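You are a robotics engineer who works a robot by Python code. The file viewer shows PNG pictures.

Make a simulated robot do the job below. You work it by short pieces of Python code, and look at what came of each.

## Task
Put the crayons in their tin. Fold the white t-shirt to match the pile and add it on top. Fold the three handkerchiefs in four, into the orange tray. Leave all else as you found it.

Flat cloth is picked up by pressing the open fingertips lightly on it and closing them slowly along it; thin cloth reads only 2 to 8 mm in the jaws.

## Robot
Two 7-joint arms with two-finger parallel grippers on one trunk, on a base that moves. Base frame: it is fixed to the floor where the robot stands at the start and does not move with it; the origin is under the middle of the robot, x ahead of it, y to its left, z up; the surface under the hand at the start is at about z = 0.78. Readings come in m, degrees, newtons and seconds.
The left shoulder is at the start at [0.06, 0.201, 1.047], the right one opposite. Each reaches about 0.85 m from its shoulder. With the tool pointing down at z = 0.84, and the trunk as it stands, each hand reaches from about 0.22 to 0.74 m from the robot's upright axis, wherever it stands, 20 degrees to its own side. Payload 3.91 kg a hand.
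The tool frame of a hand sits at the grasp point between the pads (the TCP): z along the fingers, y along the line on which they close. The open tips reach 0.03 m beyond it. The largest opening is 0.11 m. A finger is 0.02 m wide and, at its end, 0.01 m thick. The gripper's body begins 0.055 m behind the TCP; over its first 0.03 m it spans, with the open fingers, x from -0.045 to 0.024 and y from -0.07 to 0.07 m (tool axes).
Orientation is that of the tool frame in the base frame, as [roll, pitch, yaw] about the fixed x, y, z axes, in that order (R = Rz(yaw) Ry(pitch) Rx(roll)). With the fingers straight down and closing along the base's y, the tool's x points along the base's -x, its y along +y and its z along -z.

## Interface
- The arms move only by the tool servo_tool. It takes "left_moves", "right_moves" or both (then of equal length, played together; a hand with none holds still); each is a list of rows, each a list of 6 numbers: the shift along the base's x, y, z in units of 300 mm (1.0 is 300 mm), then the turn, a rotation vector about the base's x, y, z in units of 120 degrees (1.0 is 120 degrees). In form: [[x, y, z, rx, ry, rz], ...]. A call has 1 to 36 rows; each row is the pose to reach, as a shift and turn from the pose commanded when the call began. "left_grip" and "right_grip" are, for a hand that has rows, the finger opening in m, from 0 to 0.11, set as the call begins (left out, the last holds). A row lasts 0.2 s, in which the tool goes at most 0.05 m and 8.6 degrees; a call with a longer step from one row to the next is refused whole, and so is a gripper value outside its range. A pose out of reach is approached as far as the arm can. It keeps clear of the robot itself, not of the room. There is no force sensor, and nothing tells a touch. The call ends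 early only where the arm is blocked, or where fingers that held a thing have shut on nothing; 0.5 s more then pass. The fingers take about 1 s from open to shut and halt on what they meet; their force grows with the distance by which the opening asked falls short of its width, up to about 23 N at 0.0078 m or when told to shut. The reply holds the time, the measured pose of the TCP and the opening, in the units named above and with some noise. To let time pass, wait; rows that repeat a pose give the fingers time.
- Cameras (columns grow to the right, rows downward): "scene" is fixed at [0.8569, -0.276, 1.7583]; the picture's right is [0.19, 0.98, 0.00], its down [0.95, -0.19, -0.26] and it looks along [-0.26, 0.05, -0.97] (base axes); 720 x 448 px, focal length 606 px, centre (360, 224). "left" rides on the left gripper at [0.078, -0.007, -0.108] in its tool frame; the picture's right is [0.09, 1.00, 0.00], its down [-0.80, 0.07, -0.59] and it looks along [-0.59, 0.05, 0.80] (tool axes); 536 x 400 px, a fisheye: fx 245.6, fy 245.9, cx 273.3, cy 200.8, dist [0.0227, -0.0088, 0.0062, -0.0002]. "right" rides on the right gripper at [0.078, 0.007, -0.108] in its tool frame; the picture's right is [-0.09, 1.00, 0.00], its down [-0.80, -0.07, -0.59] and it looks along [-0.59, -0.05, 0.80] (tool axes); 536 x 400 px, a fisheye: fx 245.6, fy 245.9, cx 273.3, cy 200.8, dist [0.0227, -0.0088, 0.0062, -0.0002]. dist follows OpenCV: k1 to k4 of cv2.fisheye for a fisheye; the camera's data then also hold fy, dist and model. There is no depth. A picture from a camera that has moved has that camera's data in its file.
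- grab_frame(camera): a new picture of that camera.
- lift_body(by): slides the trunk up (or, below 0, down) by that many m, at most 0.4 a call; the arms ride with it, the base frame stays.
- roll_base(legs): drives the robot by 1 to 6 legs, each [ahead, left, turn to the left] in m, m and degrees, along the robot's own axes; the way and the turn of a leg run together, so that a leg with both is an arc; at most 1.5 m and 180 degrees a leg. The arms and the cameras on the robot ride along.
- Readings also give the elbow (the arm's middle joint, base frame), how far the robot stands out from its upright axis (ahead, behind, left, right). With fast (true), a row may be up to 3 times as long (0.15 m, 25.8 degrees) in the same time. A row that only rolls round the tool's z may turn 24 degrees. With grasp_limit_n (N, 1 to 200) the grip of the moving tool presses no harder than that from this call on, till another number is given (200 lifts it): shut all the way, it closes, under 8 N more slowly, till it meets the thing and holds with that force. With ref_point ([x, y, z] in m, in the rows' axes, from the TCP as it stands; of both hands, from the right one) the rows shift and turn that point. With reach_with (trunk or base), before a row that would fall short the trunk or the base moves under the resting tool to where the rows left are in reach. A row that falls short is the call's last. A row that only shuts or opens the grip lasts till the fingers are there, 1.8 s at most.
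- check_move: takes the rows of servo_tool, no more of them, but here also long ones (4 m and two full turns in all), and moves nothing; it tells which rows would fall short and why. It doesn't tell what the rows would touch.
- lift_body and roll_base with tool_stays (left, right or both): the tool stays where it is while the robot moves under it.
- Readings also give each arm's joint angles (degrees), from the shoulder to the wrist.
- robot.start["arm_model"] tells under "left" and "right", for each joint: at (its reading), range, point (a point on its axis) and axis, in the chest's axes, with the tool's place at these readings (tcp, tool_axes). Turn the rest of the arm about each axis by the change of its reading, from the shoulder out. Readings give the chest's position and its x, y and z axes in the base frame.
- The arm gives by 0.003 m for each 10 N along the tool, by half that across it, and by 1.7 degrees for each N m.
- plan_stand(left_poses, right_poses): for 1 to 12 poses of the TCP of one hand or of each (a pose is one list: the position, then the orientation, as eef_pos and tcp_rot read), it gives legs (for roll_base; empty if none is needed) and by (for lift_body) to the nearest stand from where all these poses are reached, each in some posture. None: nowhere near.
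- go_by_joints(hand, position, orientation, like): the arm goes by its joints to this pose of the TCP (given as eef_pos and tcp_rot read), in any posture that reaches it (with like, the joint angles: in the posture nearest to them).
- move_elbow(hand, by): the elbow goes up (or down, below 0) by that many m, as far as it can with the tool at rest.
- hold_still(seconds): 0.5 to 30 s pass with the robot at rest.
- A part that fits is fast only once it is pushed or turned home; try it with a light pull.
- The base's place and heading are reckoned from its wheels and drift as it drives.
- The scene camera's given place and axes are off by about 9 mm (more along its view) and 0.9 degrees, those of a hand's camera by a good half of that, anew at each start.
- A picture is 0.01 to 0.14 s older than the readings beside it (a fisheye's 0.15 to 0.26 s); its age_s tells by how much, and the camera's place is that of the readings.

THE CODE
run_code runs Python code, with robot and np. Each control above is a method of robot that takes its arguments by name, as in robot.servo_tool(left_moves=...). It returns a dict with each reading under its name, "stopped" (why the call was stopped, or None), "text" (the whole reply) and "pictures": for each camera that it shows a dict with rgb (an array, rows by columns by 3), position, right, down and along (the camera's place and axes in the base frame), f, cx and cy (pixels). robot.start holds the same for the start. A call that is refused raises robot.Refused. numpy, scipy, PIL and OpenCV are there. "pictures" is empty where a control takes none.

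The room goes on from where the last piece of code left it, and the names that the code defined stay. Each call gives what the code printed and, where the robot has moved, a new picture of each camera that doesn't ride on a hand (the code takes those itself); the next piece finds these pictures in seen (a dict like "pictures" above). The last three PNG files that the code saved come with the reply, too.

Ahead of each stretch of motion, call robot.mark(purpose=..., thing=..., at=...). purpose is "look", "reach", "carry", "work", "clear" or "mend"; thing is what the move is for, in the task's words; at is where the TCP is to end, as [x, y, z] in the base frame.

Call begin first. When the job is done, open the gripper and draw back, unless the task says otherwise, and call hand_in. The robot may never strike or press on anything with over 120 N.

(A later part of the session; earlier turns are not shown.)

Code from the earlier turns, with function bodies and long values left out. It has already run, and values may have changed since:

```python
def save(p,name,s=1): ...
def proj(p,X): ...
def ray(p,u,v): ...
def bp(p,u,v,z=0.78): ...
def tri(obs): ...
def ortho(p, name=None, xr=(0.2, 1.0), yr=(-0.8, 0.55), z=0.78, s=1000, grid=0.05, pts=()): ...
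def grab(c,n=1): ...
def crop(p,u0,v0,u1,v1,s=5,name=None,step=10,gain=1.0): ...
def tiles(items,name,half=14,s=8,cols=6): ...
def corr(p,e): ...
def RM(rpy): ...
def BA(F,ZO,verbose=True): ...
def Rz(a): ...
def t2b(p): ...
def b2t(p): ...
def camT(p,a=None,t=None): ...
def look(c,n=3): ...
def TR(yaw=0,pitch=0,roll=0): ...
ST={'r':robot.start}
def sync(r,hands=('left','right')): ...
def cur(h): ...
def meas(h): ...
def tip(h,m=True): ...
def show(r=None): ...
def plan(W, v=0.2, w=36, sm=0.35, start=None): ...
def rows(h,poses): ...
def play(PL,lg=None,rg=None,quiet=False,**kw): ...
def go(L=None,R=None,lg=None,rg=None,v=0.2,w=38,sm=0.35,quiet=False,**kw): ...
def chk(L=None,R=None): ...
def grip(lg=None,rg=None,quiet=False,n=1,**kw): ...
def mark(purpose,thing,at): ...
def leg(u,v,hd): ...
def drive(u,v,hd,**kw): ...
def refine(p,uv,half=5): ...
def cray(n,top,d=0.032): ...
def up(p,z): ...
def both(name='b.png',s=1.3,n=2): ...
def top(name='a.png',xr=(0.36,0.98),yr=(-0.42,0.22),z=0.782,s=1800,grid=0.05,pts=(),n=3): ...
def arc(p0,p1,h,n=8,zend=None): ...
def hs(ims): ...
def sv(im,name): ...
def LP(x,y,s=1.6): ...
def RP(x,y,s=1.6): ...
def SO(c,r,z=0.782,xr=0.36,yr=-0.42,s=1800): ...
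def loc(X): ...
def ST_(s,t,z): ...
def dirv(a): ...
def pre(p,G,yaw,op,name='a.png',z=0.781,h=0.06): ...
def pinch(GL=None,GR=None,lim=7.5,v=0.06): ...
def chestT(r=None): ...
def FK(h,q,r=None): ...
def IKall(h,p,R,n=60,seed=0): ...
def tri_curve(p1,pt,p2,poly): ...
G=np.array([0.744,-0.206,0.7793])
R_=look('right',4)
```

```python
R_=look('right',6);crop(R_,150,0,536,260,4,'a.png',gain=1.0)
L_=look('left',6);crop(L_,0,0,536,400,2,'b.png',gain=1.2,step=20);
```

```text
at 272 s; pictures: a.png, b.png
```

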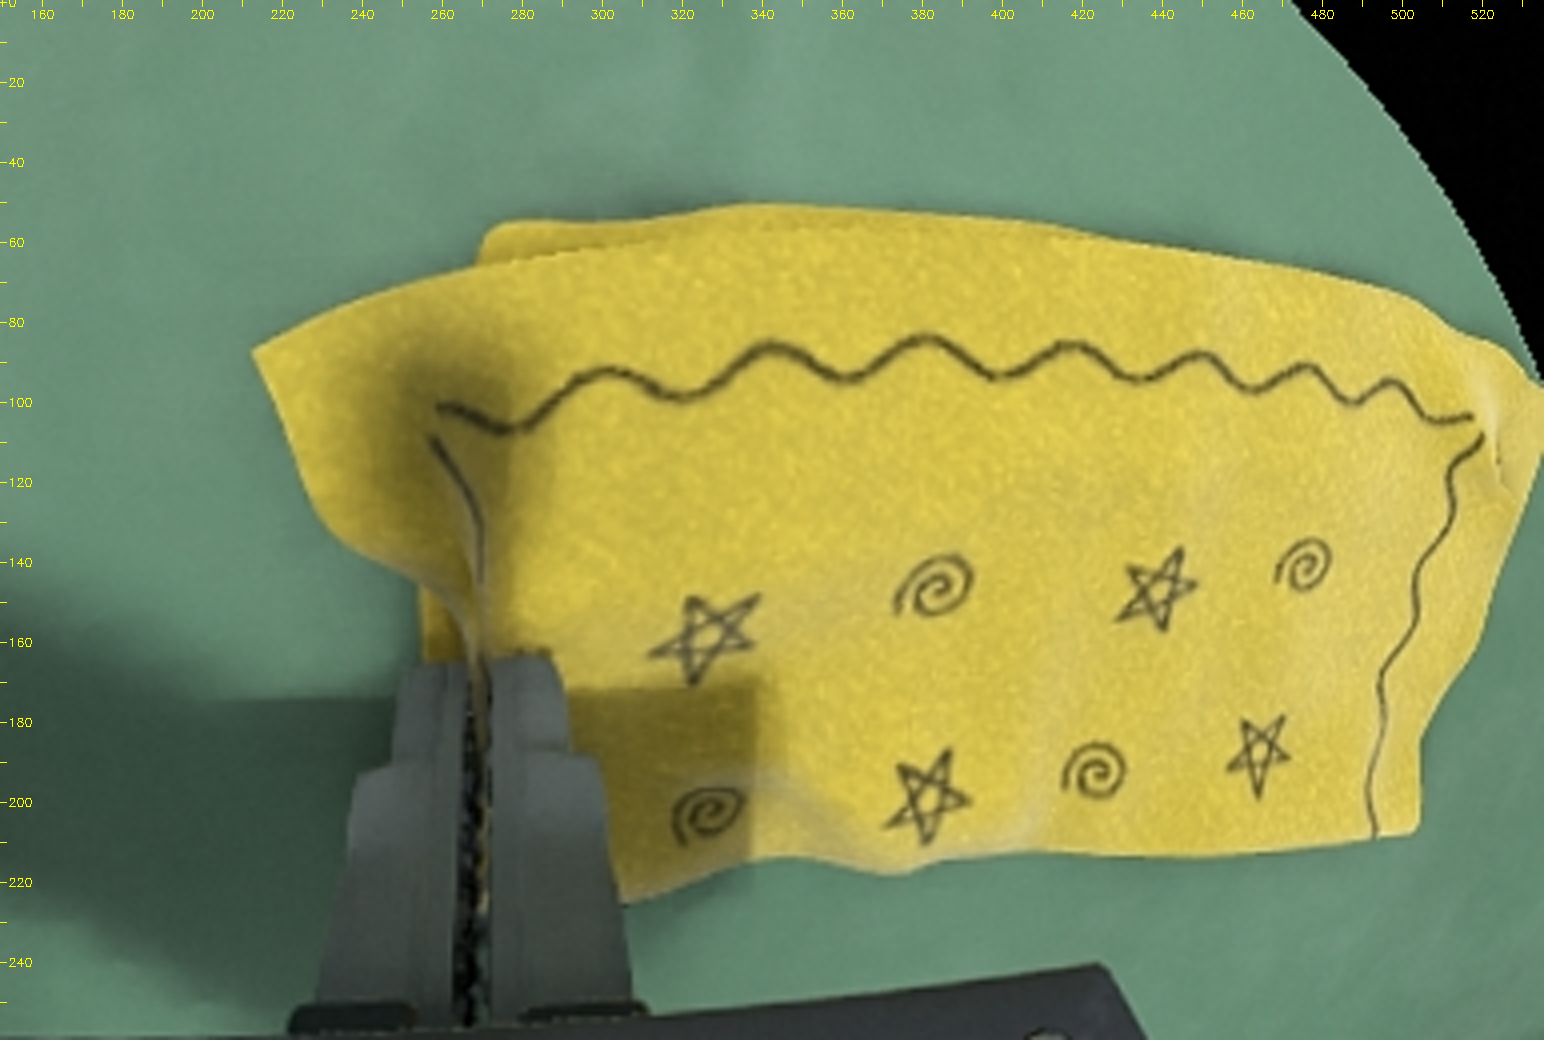

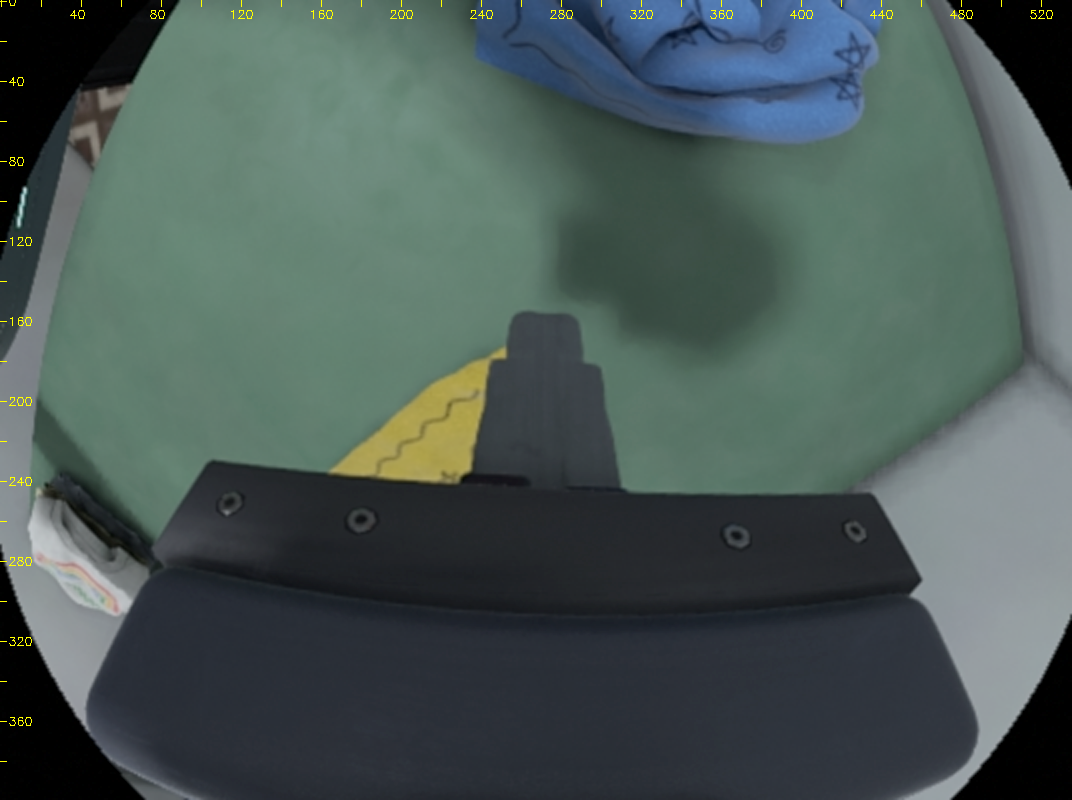

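```python
mark('mend','yellow handkerchief',(0.744,-0.195,0.781))
go(R=[((0.744,-0.198,0.7865),TR(0))],v=0.06,quiet=True)
go(R=[((0.744,-0.198,0.80),TR(0,0,0.6))],rg=0.068,v=0.02,quiet=True)
R_=look('right',4);pre(R_,np.array([0.744,-0.198,0.78]),0,0.068,'a.png',z=0.782,h=0.085);crop(R_,130,0,480,260,4,'b.png');show()
```

```text
t 275.1 stopped None base [ 0.173 -0.146] -0.5 out [0.62, 0.29, 0.36, 0.36] chest z 1.0458
  left tip [0.6399 0.1303 0.9299] err [ 0.1  0.4 -0.1] ypr [-45.2  -0.1  -0.3] open 0.0 elb [0.38 0.12 1.34] q [-13.6, 26.2, -24.3, 97.9, -11.3, 55.7, -46.7]
  right tip [ 0.7444 -0.1982  0.7998] err [ 0.4 -0.3 -0.2] ypr [-0.2 -0.   0.8] open 0.0679 elb [ 0.55 -0.44  1.12] q [9.9, 73.9, 49.5, 70.6, -71.1, 74.6, 50.9]
at 275 s; pictures: scene, a.png, b.png
```

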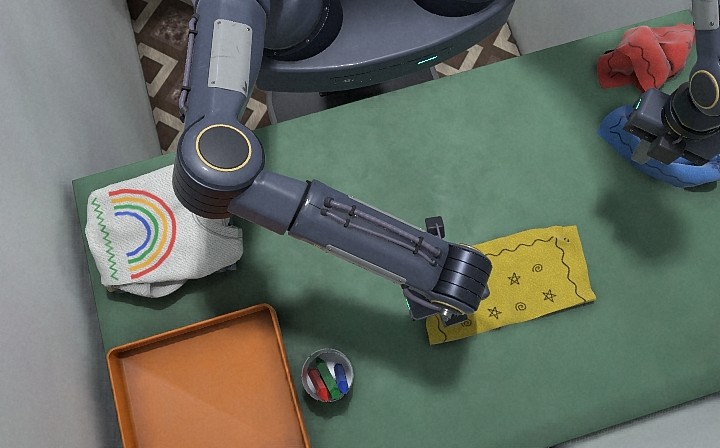

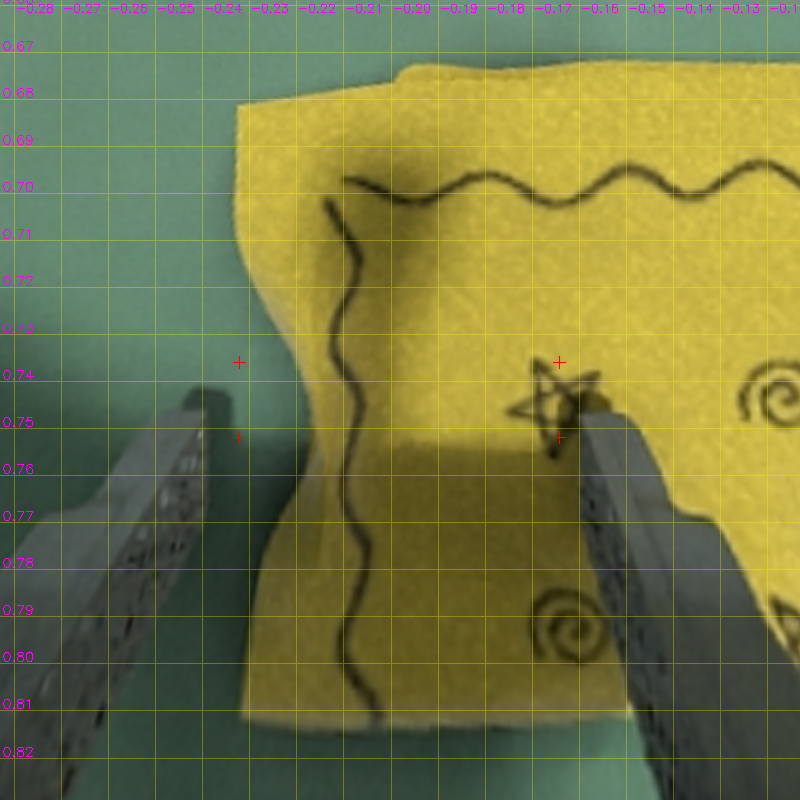

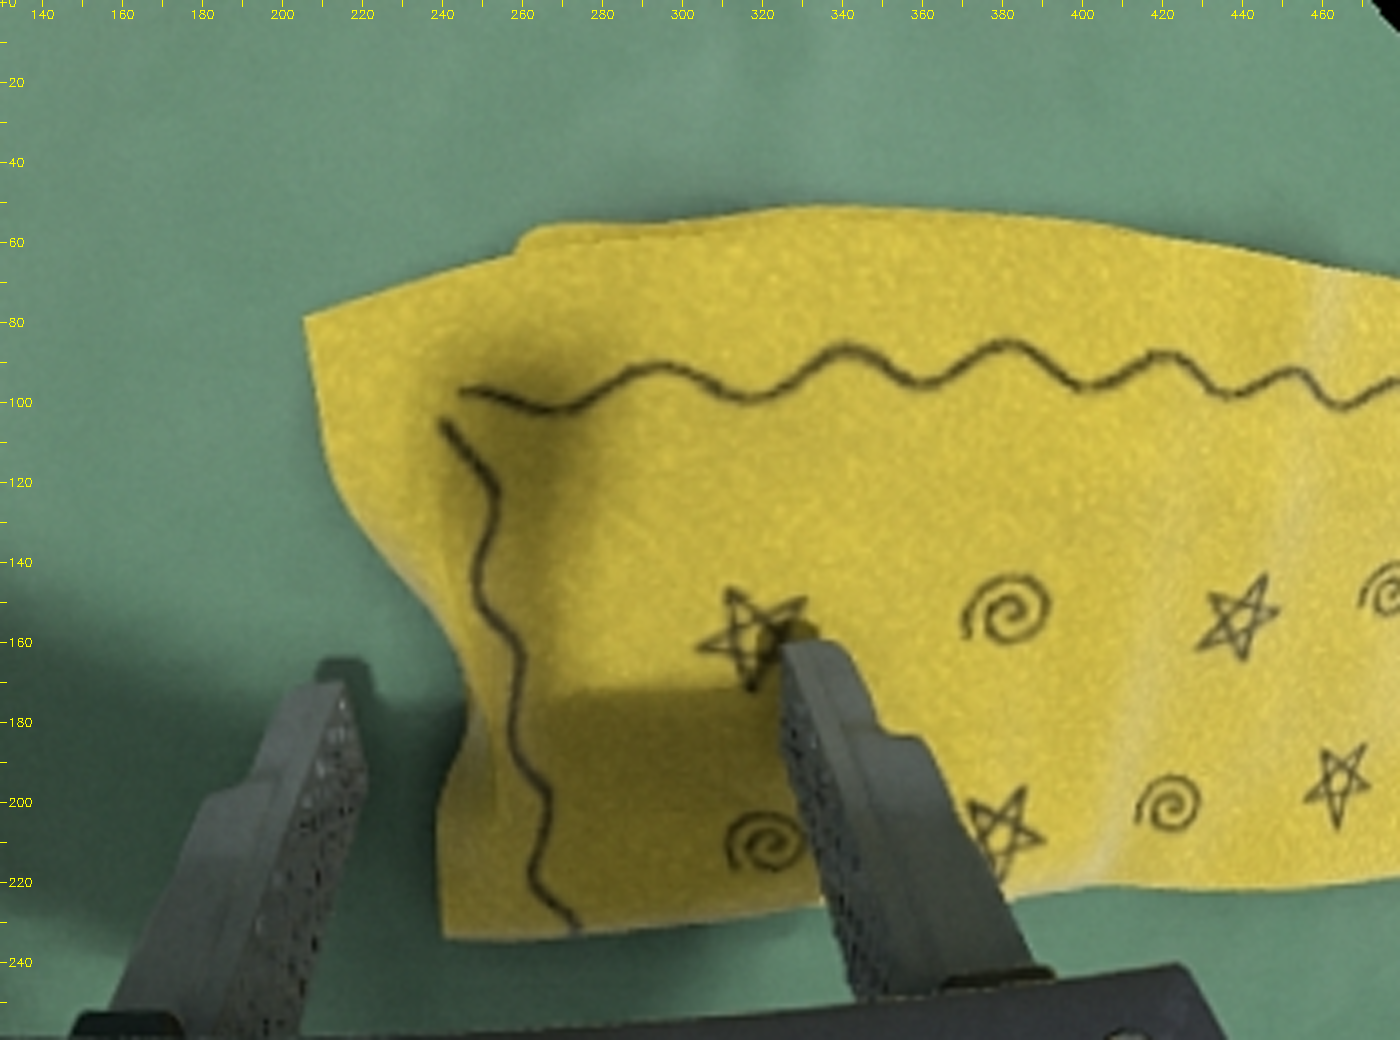

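```python
G=np.array([0.753,0.026,0.779])
WR=[((0.746,-0.17,0.825),TR(0)),((0.752,-0.01,0.825),TR(-2)),(up(G,0.802),TR(-2,0,-0.4))]
WL=[((0.625,0.145,0.935),TR(-40)),((0.59,0.17,0.94),TR(-25)),((0.57,0.18,0.94),TR(-10))]
c=chk(L=WL,R=WR+[]) ; c2=chk(R=[(G,TR(-2))])
if 'every row is in reach' in c['text']:
    mark('reach','yellow handkerchief',G)
    go(L=WL,R=WR,rg=0.07,v=0.2)
    R_=look('right',4);pre(R_,G,-2,0.07,'a.png',z=0.782,h=0.085)
    L_=look('left',4);save(L_,'b.png',2)
```

```text
8 every row is in reach
7 every row is in reach
t 278.1 stopped None base [ 0.173 -0.146] -0.5 out [0.63, 0.29, 0.39, 0.29] chest z 1.046
  left tip [0.5698 0.1806 0.9397] err [-0.2  0.8 -0.3] ypr [-10.1  -0.   -0.3] open 0.0 elb [0.32 0.14 1.36] q [-16.3, 14.8, -34.4, 109.0, -13.2, 53.5, -19.0]
  right tip [0.7533 0.0255 0.8023] err [ 0.4 -0.5  0.3] ypr [-2.2 -0.2 -0.4] open 0.0711 elb [ 0.53 -0.19  1.06] q [-27.2, 96.2, 48.6, 19.6, -66.8, 85.5, 47.3]
at 278 s; pictures: scene, a.png, b.png
```

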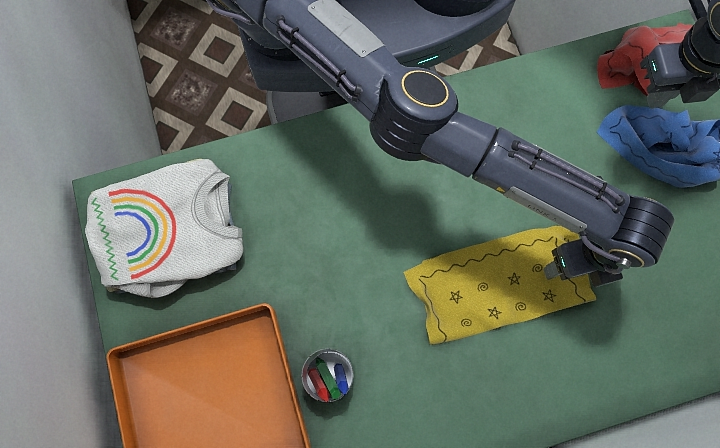

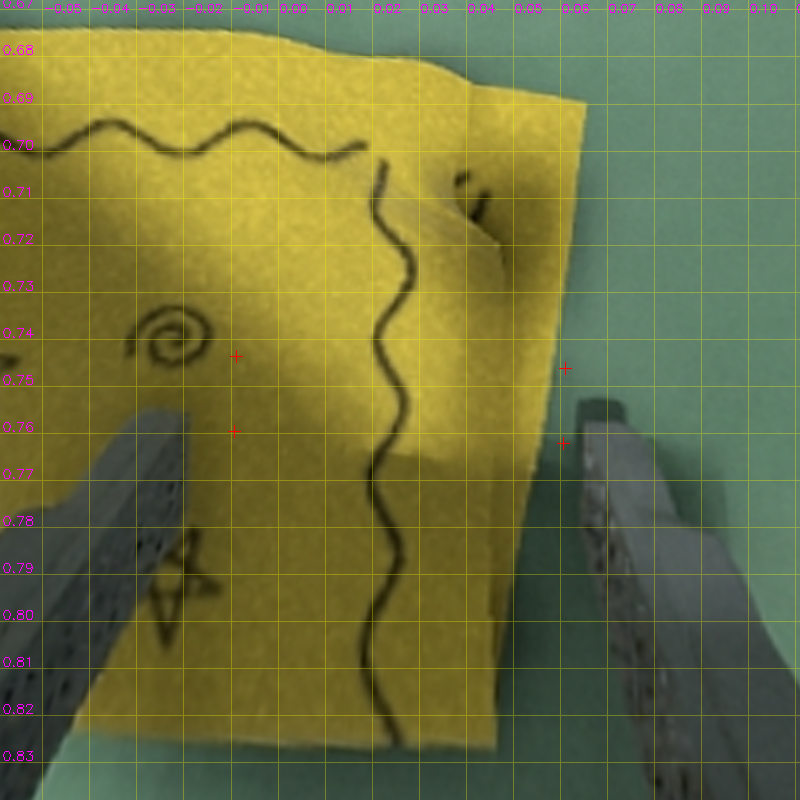

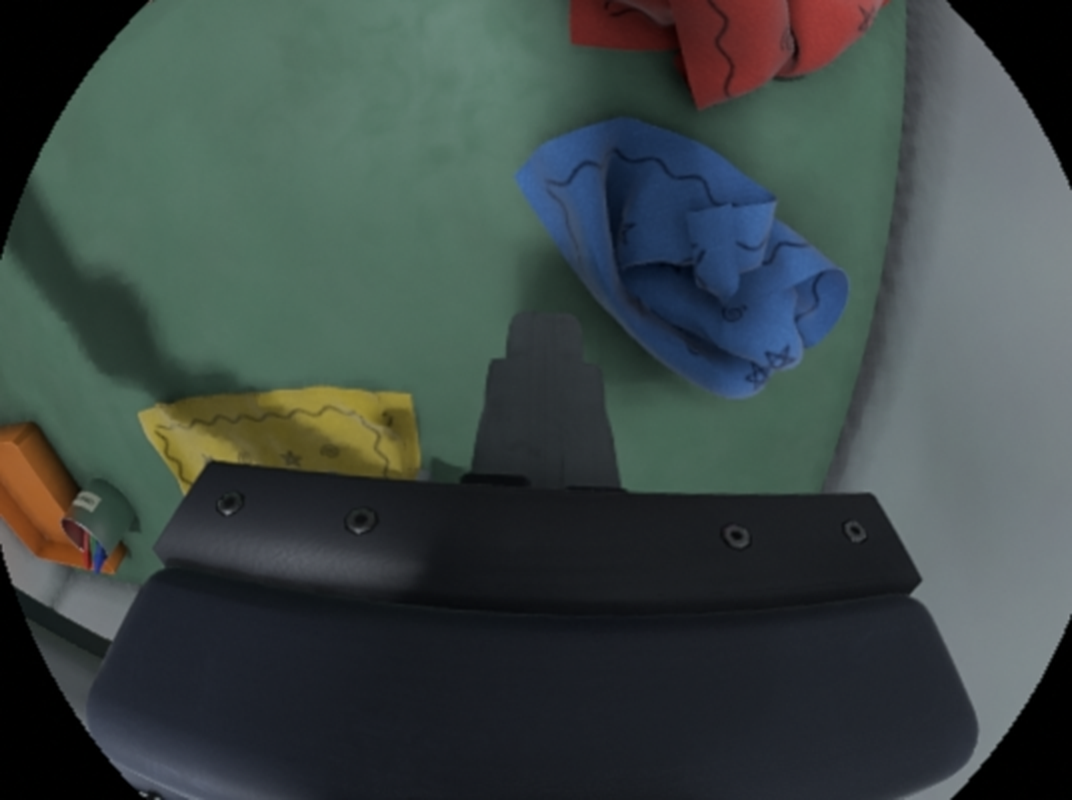

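```python
G=np.array([0.754,0.026,0.7788])
go(R=[(G,None)],v=0.05,quiet=True);print('press',np.round((meas('right')[0]-cur('right')[0])[2]*1000,1),tip('right'),ST['r']['clock'])
r=go(R=[(G+[-0.001,-0.032,0],None)],rg=0.0,grasp_limit_n=7.5,v=0.0062,quiet=True);print(ST['r']['clock'],ST['r']['right_opening'])
R_=look('right',3);crop(R_,100,0,450,260,4,'a.png',gain=1.2);show()
L_=look('left',4);crop(L_,50,170,260,260,6,'b.png',gain=1.2);
```

```text
press 2.0 [0.75437034 0.02587669 0.78080119] 279.4
289.6 0.0128
t 289.6 stopped None base [ 0.173 -0.146] -0.5 out [0.63, 0.29, 0.39, 0.29] chest z 1.0466
  left tip [0.5697 0.1806 0.9397] err [-0.3  0.8 -0.3] ypr [-10.1  -0.   -0.3] open 0.0 elb [0.32 0.14 1.36] q [-16.2, 14.9, -34.4, 109.0, -13.2, 53.4, -19.0]
  right tip [ 0.7529 -0.0054  0.7811] err [-0.   0.6  2.3] ypr [-2.2 -0.1 -0.5] open 0.0128 elb [ 0.55 -0.24  1.06] q [-19.2, 93.7, 49.9, 32.8, -70.7, 81.6, 51.8]
at 290 s; pictures: scene, a.png, b.png
```

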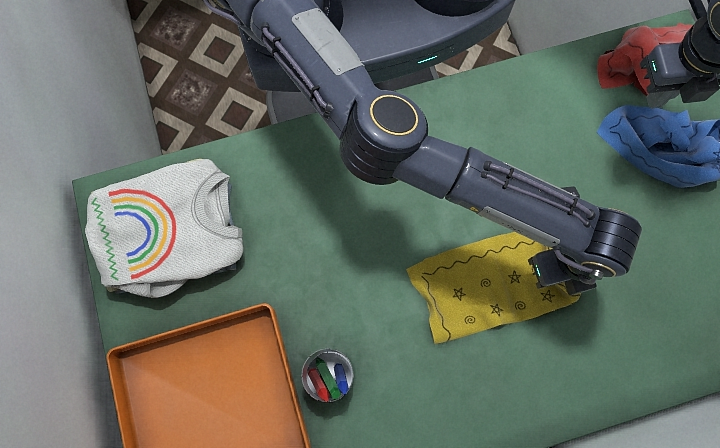

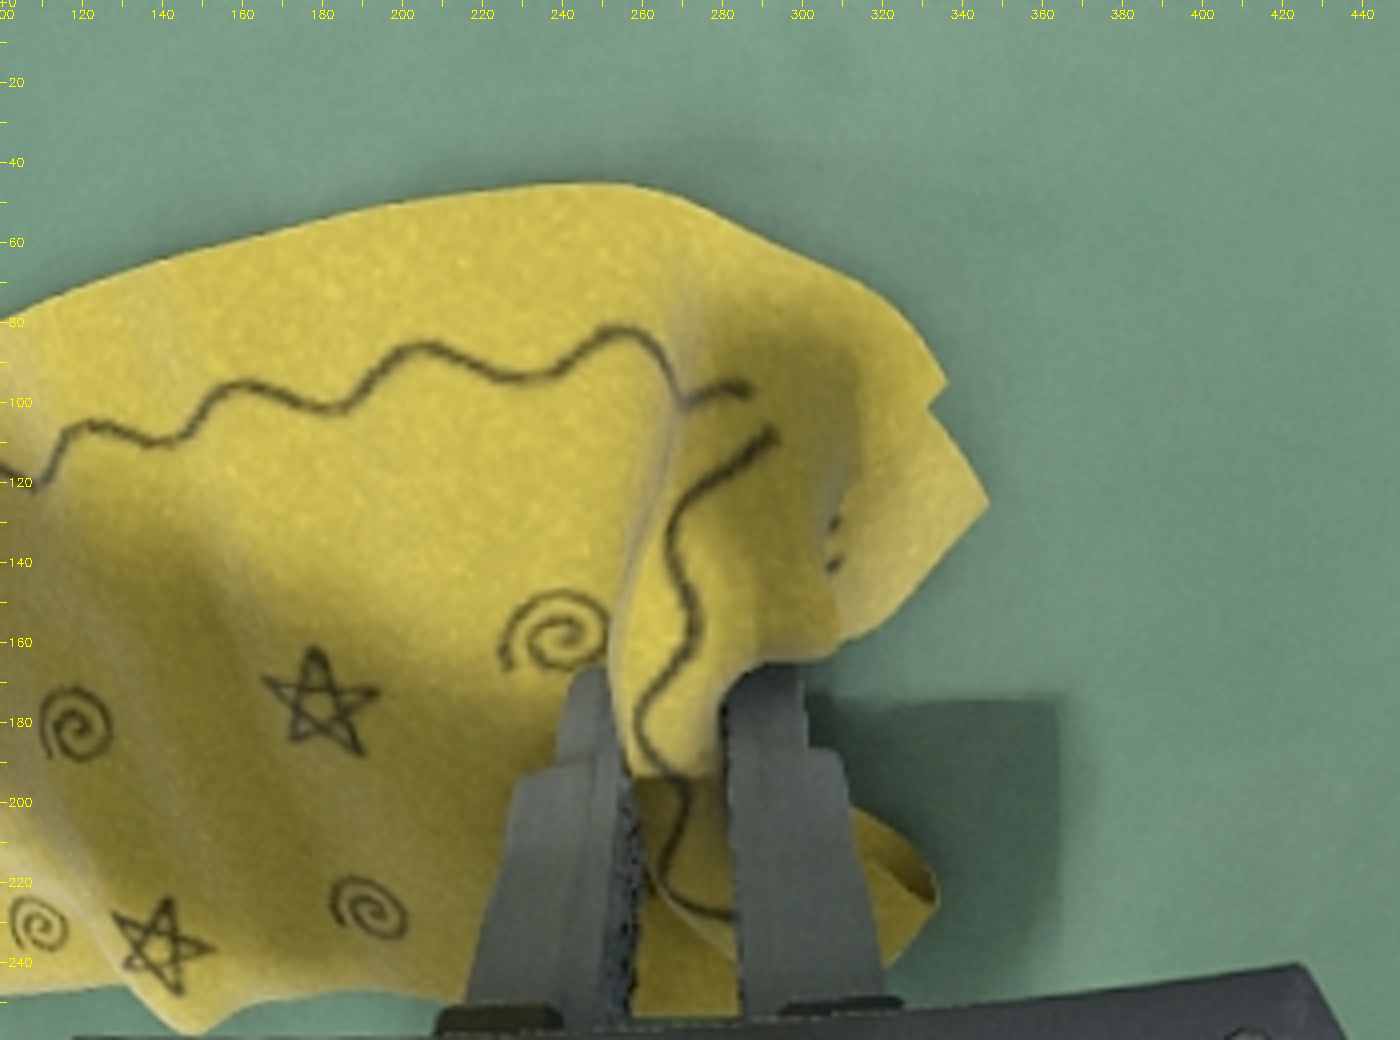

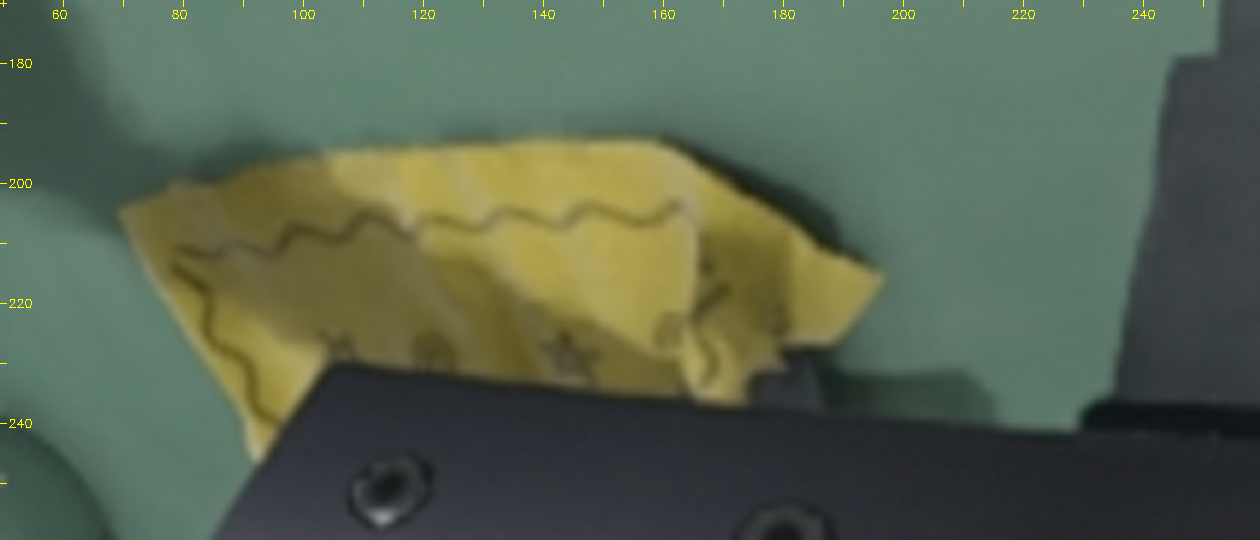

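```python
r=grip(rg=0.0,grasp_limit_n=16,quiet=True);print(r['right_opening'])
mark('carry','yellow handkerchief',(0.752,-0.005,0.83))
go(R=[((0.752,-0.008,0.83),TR(-2))],v=0.08,quiet=True)
R_=look('right',3);crop(R_,100,0,450,260,4,'a.png',gain=1.2);show()
L_=look('left',4);crop(L_,50,170,260,260,6,'b.png',gain=1.2);
S=look('scene',4);crop(S,390,200,650,360,5,'c.png');
```

```text
0.0119
t 292.0 stopped None base [ 0.173 -0.146] -0.5 out [0.63, 0.29, 0.39, 0.29] chest z 1.0465
  left tip [0.5698 0.1806 0.9397] err [-0.2  0.8 -0.3] ypr [-10.1  -0.   -0.3] open 0.0 elb [0.32 0.14 1.36] q [-16.2, 14.9, -34.4, 109.0, -13.2, 53.4, -19.0]
  right tip [ 0.7523 -0.0084  0.8303] err [ 0.4 -0.3  0.3] ypr [-2.2 -0.1 -0.2] open 0.0122 elb [ 0.55 -0.25  1.09] q [-19.7, 88.5, 50.1, 34.8, -68.3, 85.1, 52.3]
at 292 s; pictures: scene, a.png, b.png, c.png
```

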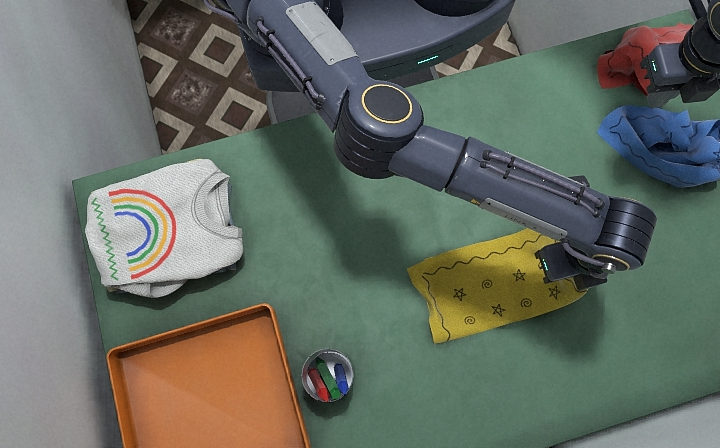

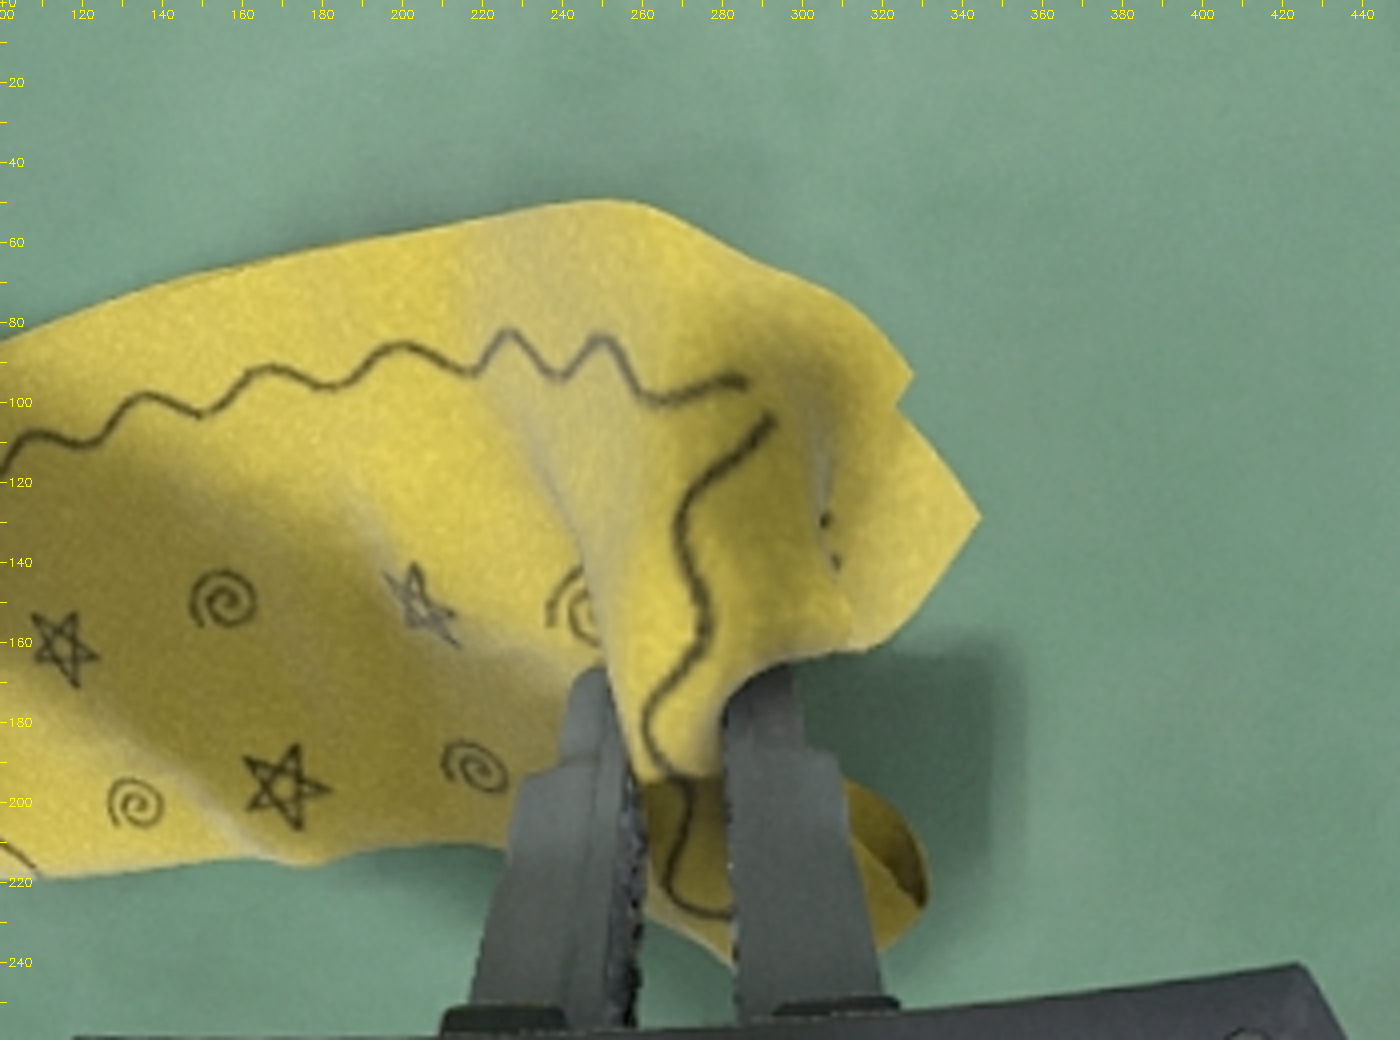

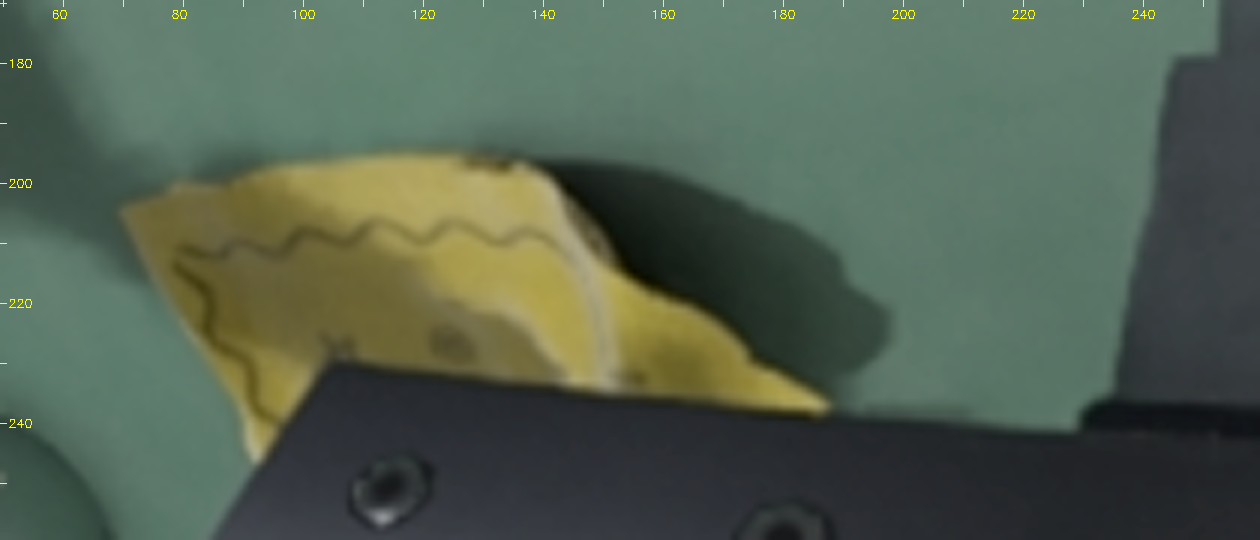

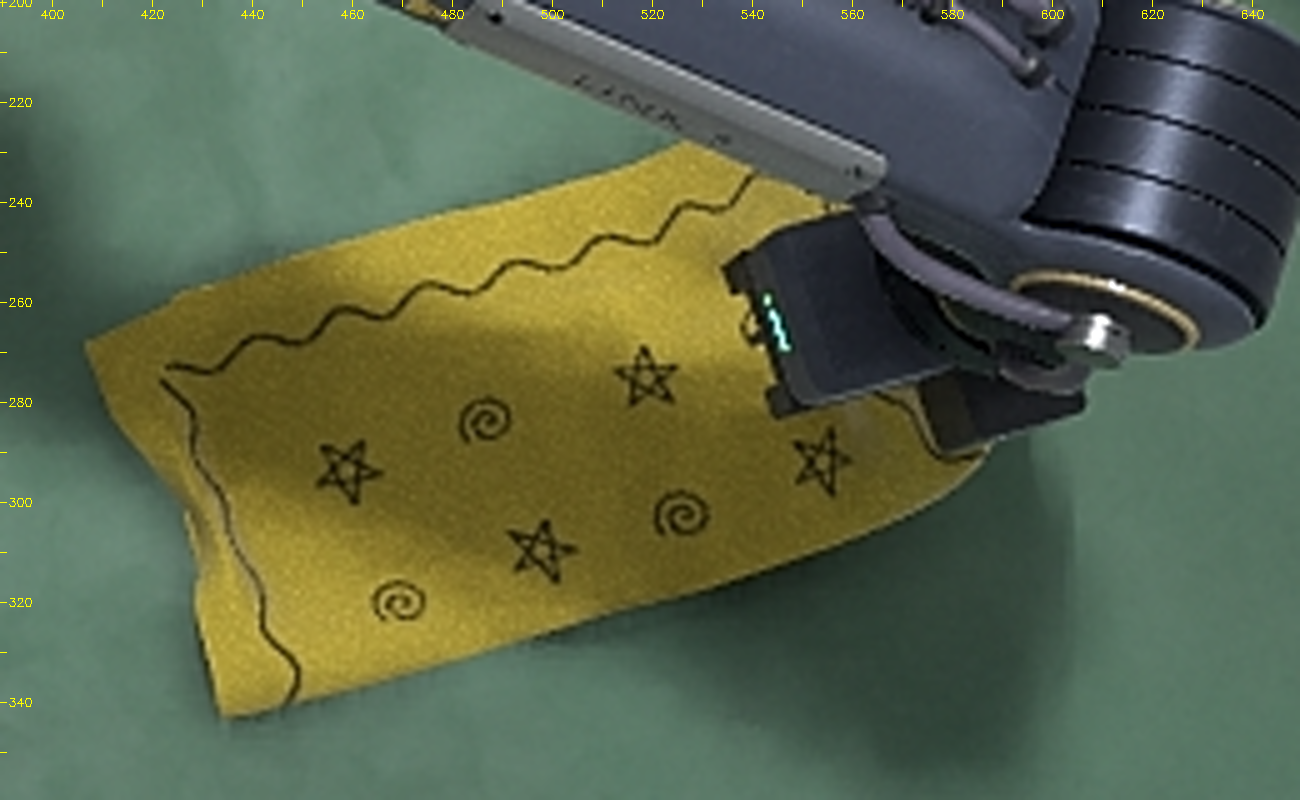

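```python
WR=[((0.745,-0.03,0.92),TR(-2)),((0.72,-0.10,1.03),TR(5,0,-3)),((0.69,-0.27,1.11),TR(40,0,-8)),((0.70,-0.46,1.11),TR(75,0,-13)),((0.72,-0.577,1.07),TR(90,0,-15))]
c=chk(R=WR)
c2=chk(R=WR+[((0.80,-0.577,0.97),TR(90,0,-20)),((0.86,-0.577,0.89),TR(90,0,-22)),((0.76,-0.577,0.80),TR(90,0,-22))])
if 'every row is in reach' in c['text']:
    mark('carry','yellow handkerchief',(0.72,-0.577,1.07))
    go(R=WR,v=0.17,w=35)
    R_=look('right',4);save(R_,'a.png',2.2);S=look('scene',4);save(S,'b.png',2)
```

```text
19 every row is in reach
28 every row is in reach
t 297.9 stopped None base [ 0.173 -0.146] -0.5 out [0.58, 0.29, 0.39, 0.53] chest z 1.0449
  left tip [0.5698 0.1793 0.9402] err [-0.1 -0.6  0.2] ypr [-10.1  -0.   -0.2] open 0.0 elb [0.32 0.14 1.36] q [-16.3, 14.8, -34.4, 108.8, -13.2, 53.7, -19.0]
  right tip [ 0.7208 -0.5773  1.0696] err [ 0.9 -0.3 -0.4] ypr [ 90.1  -0.  -14.9] open 0.0038 elb [ 0.35 -0.6   1.23] q [54.4, 39.2, 75.3, 66.1, -59.8, 87.3, -85.4]
at 298 s; pictures: scene, a.png, b.png
```

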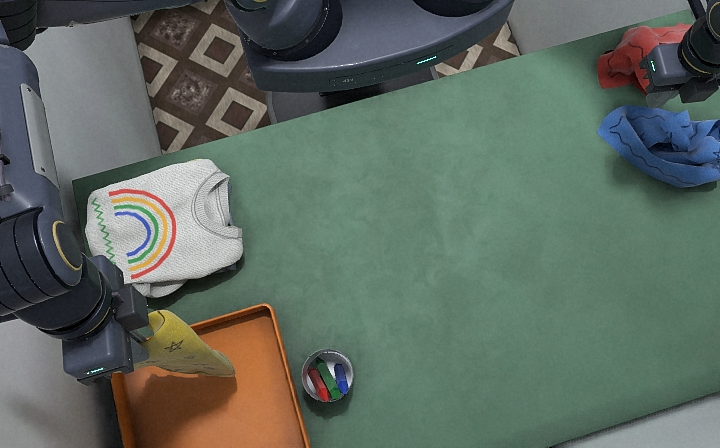

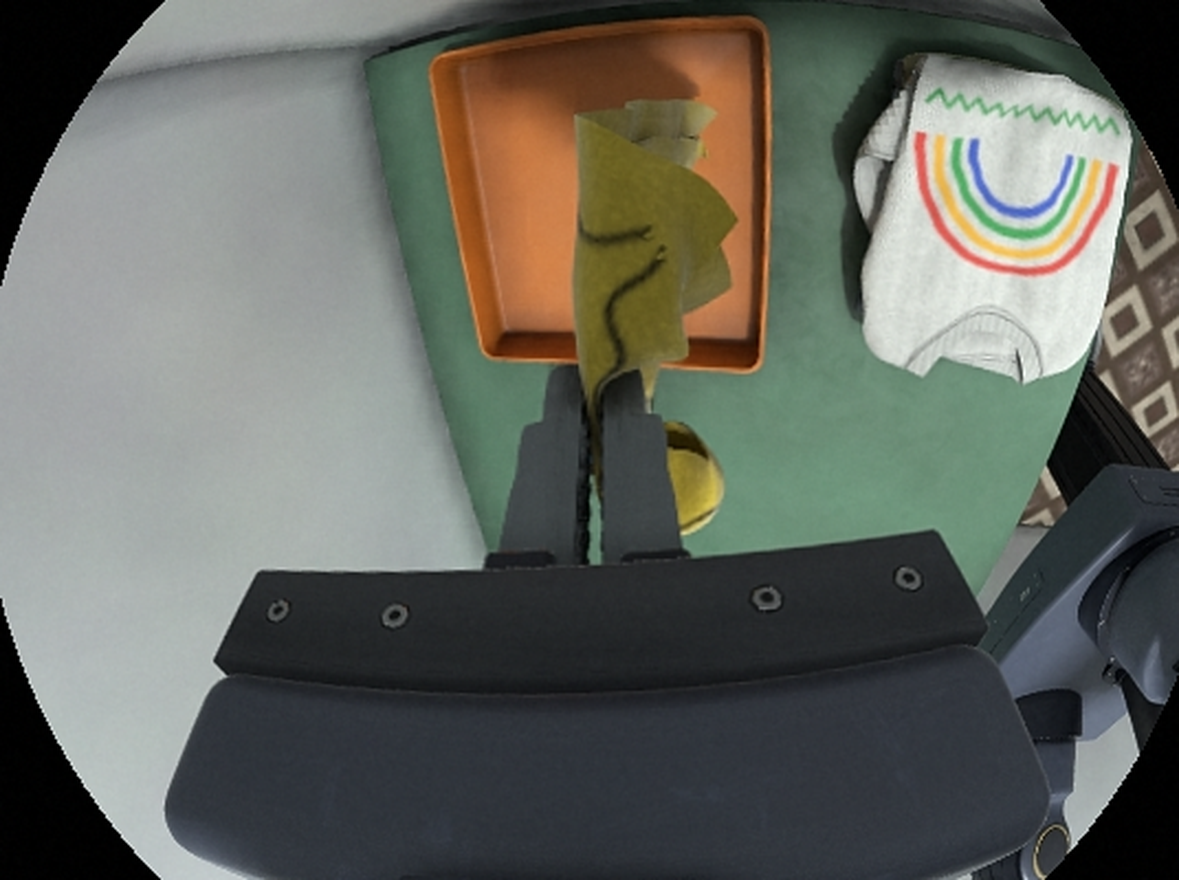

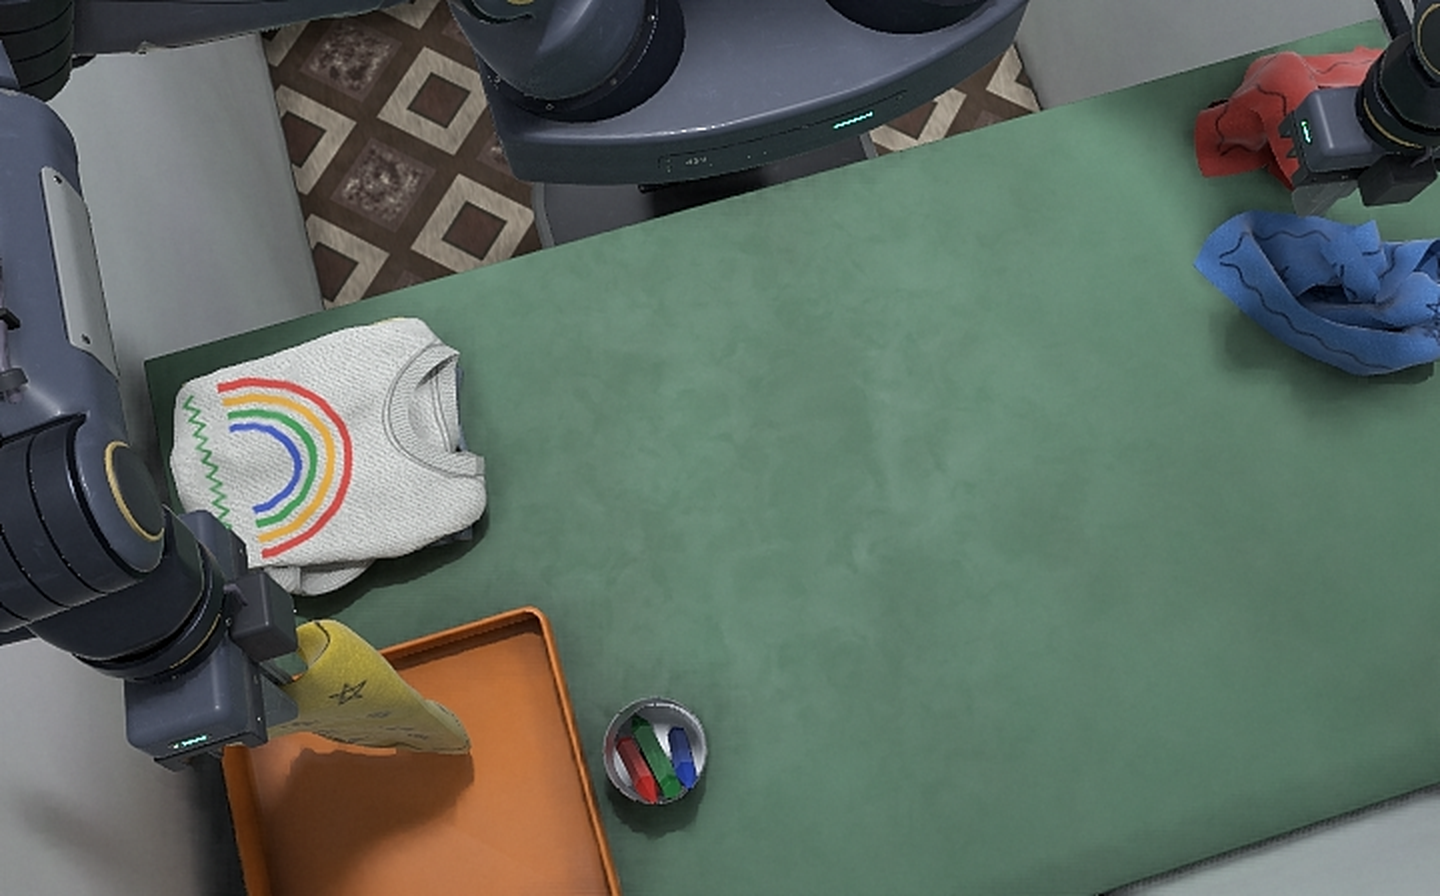

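```python
for n,(x,y) in dict(far_wall=(432,57),near_wall=(768,18),near_left=(763,372),far_left=(481,358)).items(): print(n,np.round(bp(R_,x/2.2,y/2.2,0.821),3))
for n,(x,y) in dict(far_wall=(462,66),near_wall=(750,30),near_left=(752,340),far_left=(500,332)).items(): print('floor',n,np.round(bp(R_,x/2.2,y/2.2,0.785),3))
sv(hs([crop(R_,240,30,350,250,4,gain=1.3),crop(S,120,290,260,400,7,gain=1.3)]),'a.png')
```

```text
far_wall [ 0.905 -0.705  0.821]
near_wall [ 0.669 -0.705  0.821]
near_left [ 0.668 -0.446  0.821]
far_left [ 0.913 -0.445  0.821]
floor far_wall [ 0.901 -0.696  0.785]
floor near_wall [ 0.681 -0.7    0.785]
floor near_left [ 0.678 -0.456  0.785]
floor far_left [ 0.909 -0.454  0.785]
at 298 s; pictures: a.png
```

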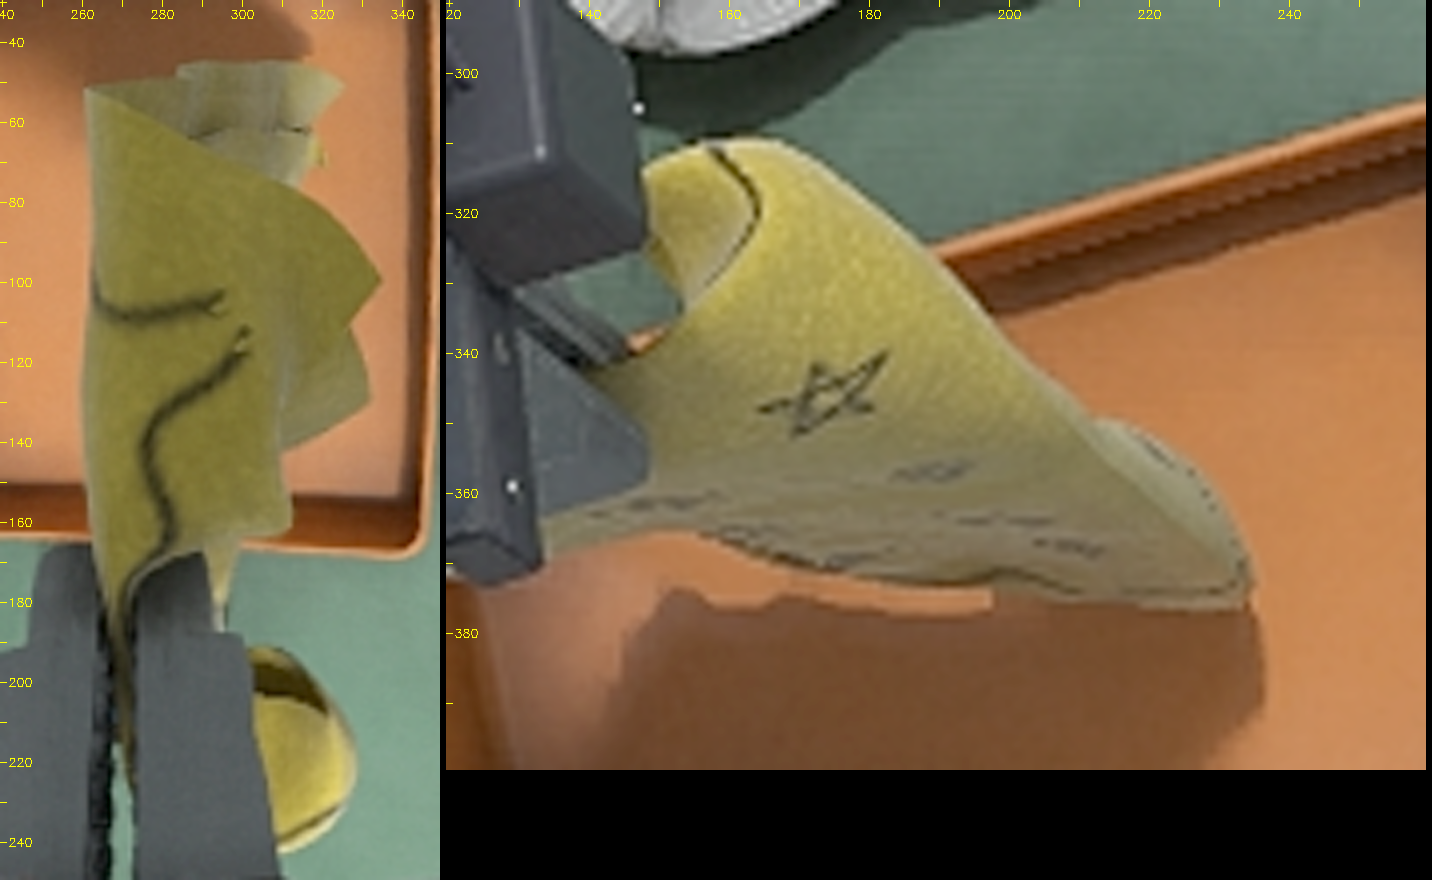

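```python
print(np.round(bp(S,235,374,0.83),3),np.round(bp(R_,325,51,0.83),3),np.round(bp(R_,318,68,0.84),3))
v0=-0.57
mark('work','yellow handkerchief',(0.83,v0,0.93))
go(R=[((0.716,v0,1.032),TR(92,0,-15)),((0.775,v0,0.985),TR(92,0,-17)),((0.83,v0,0.93),TR(92,0,-20))],v=0.13)
R_=look('right',4);save(R_,'a.png',2.2);S=top('b.png',xr=(0.64,0.94),yr=(-0.74,-0.42),z=0.786,s=2800,grid=0.02)
```

```text
[ 0.765 -0.528  0.83 ] [ 0.705 -0.641  0.83 ] [ 0.715 -0.618  0.84 ]
t 300.8 stopped None base [ 0.173 -0.146] -0.5 out [0.68, 0.29, 0.39, 0.52] chest z 1.0466
  left tip [0.5697 0.1792 0.9402] err [-0.3 -0.7  0.2] ypr [-10.1  -0.   -0.2] open 0.0 elb [0.32 0.14 1.36] q [-16.2, 14.9, -34.4, 109.0, -13.2, 53.4, -19.1]
  right tip [ 0.8306 -0.5702  0.9295] err [ 0.8 -0.2 -0.5] ypr [ 92.    0.1 -19.7] open 0.0038 elb [ 0.44 -0.6   1.15] q [43.7, 58.3, 64.8, 56.5, -71.2, 71.3, -87.2]
at 301 s; pictures: scene, a.png, b.png
```

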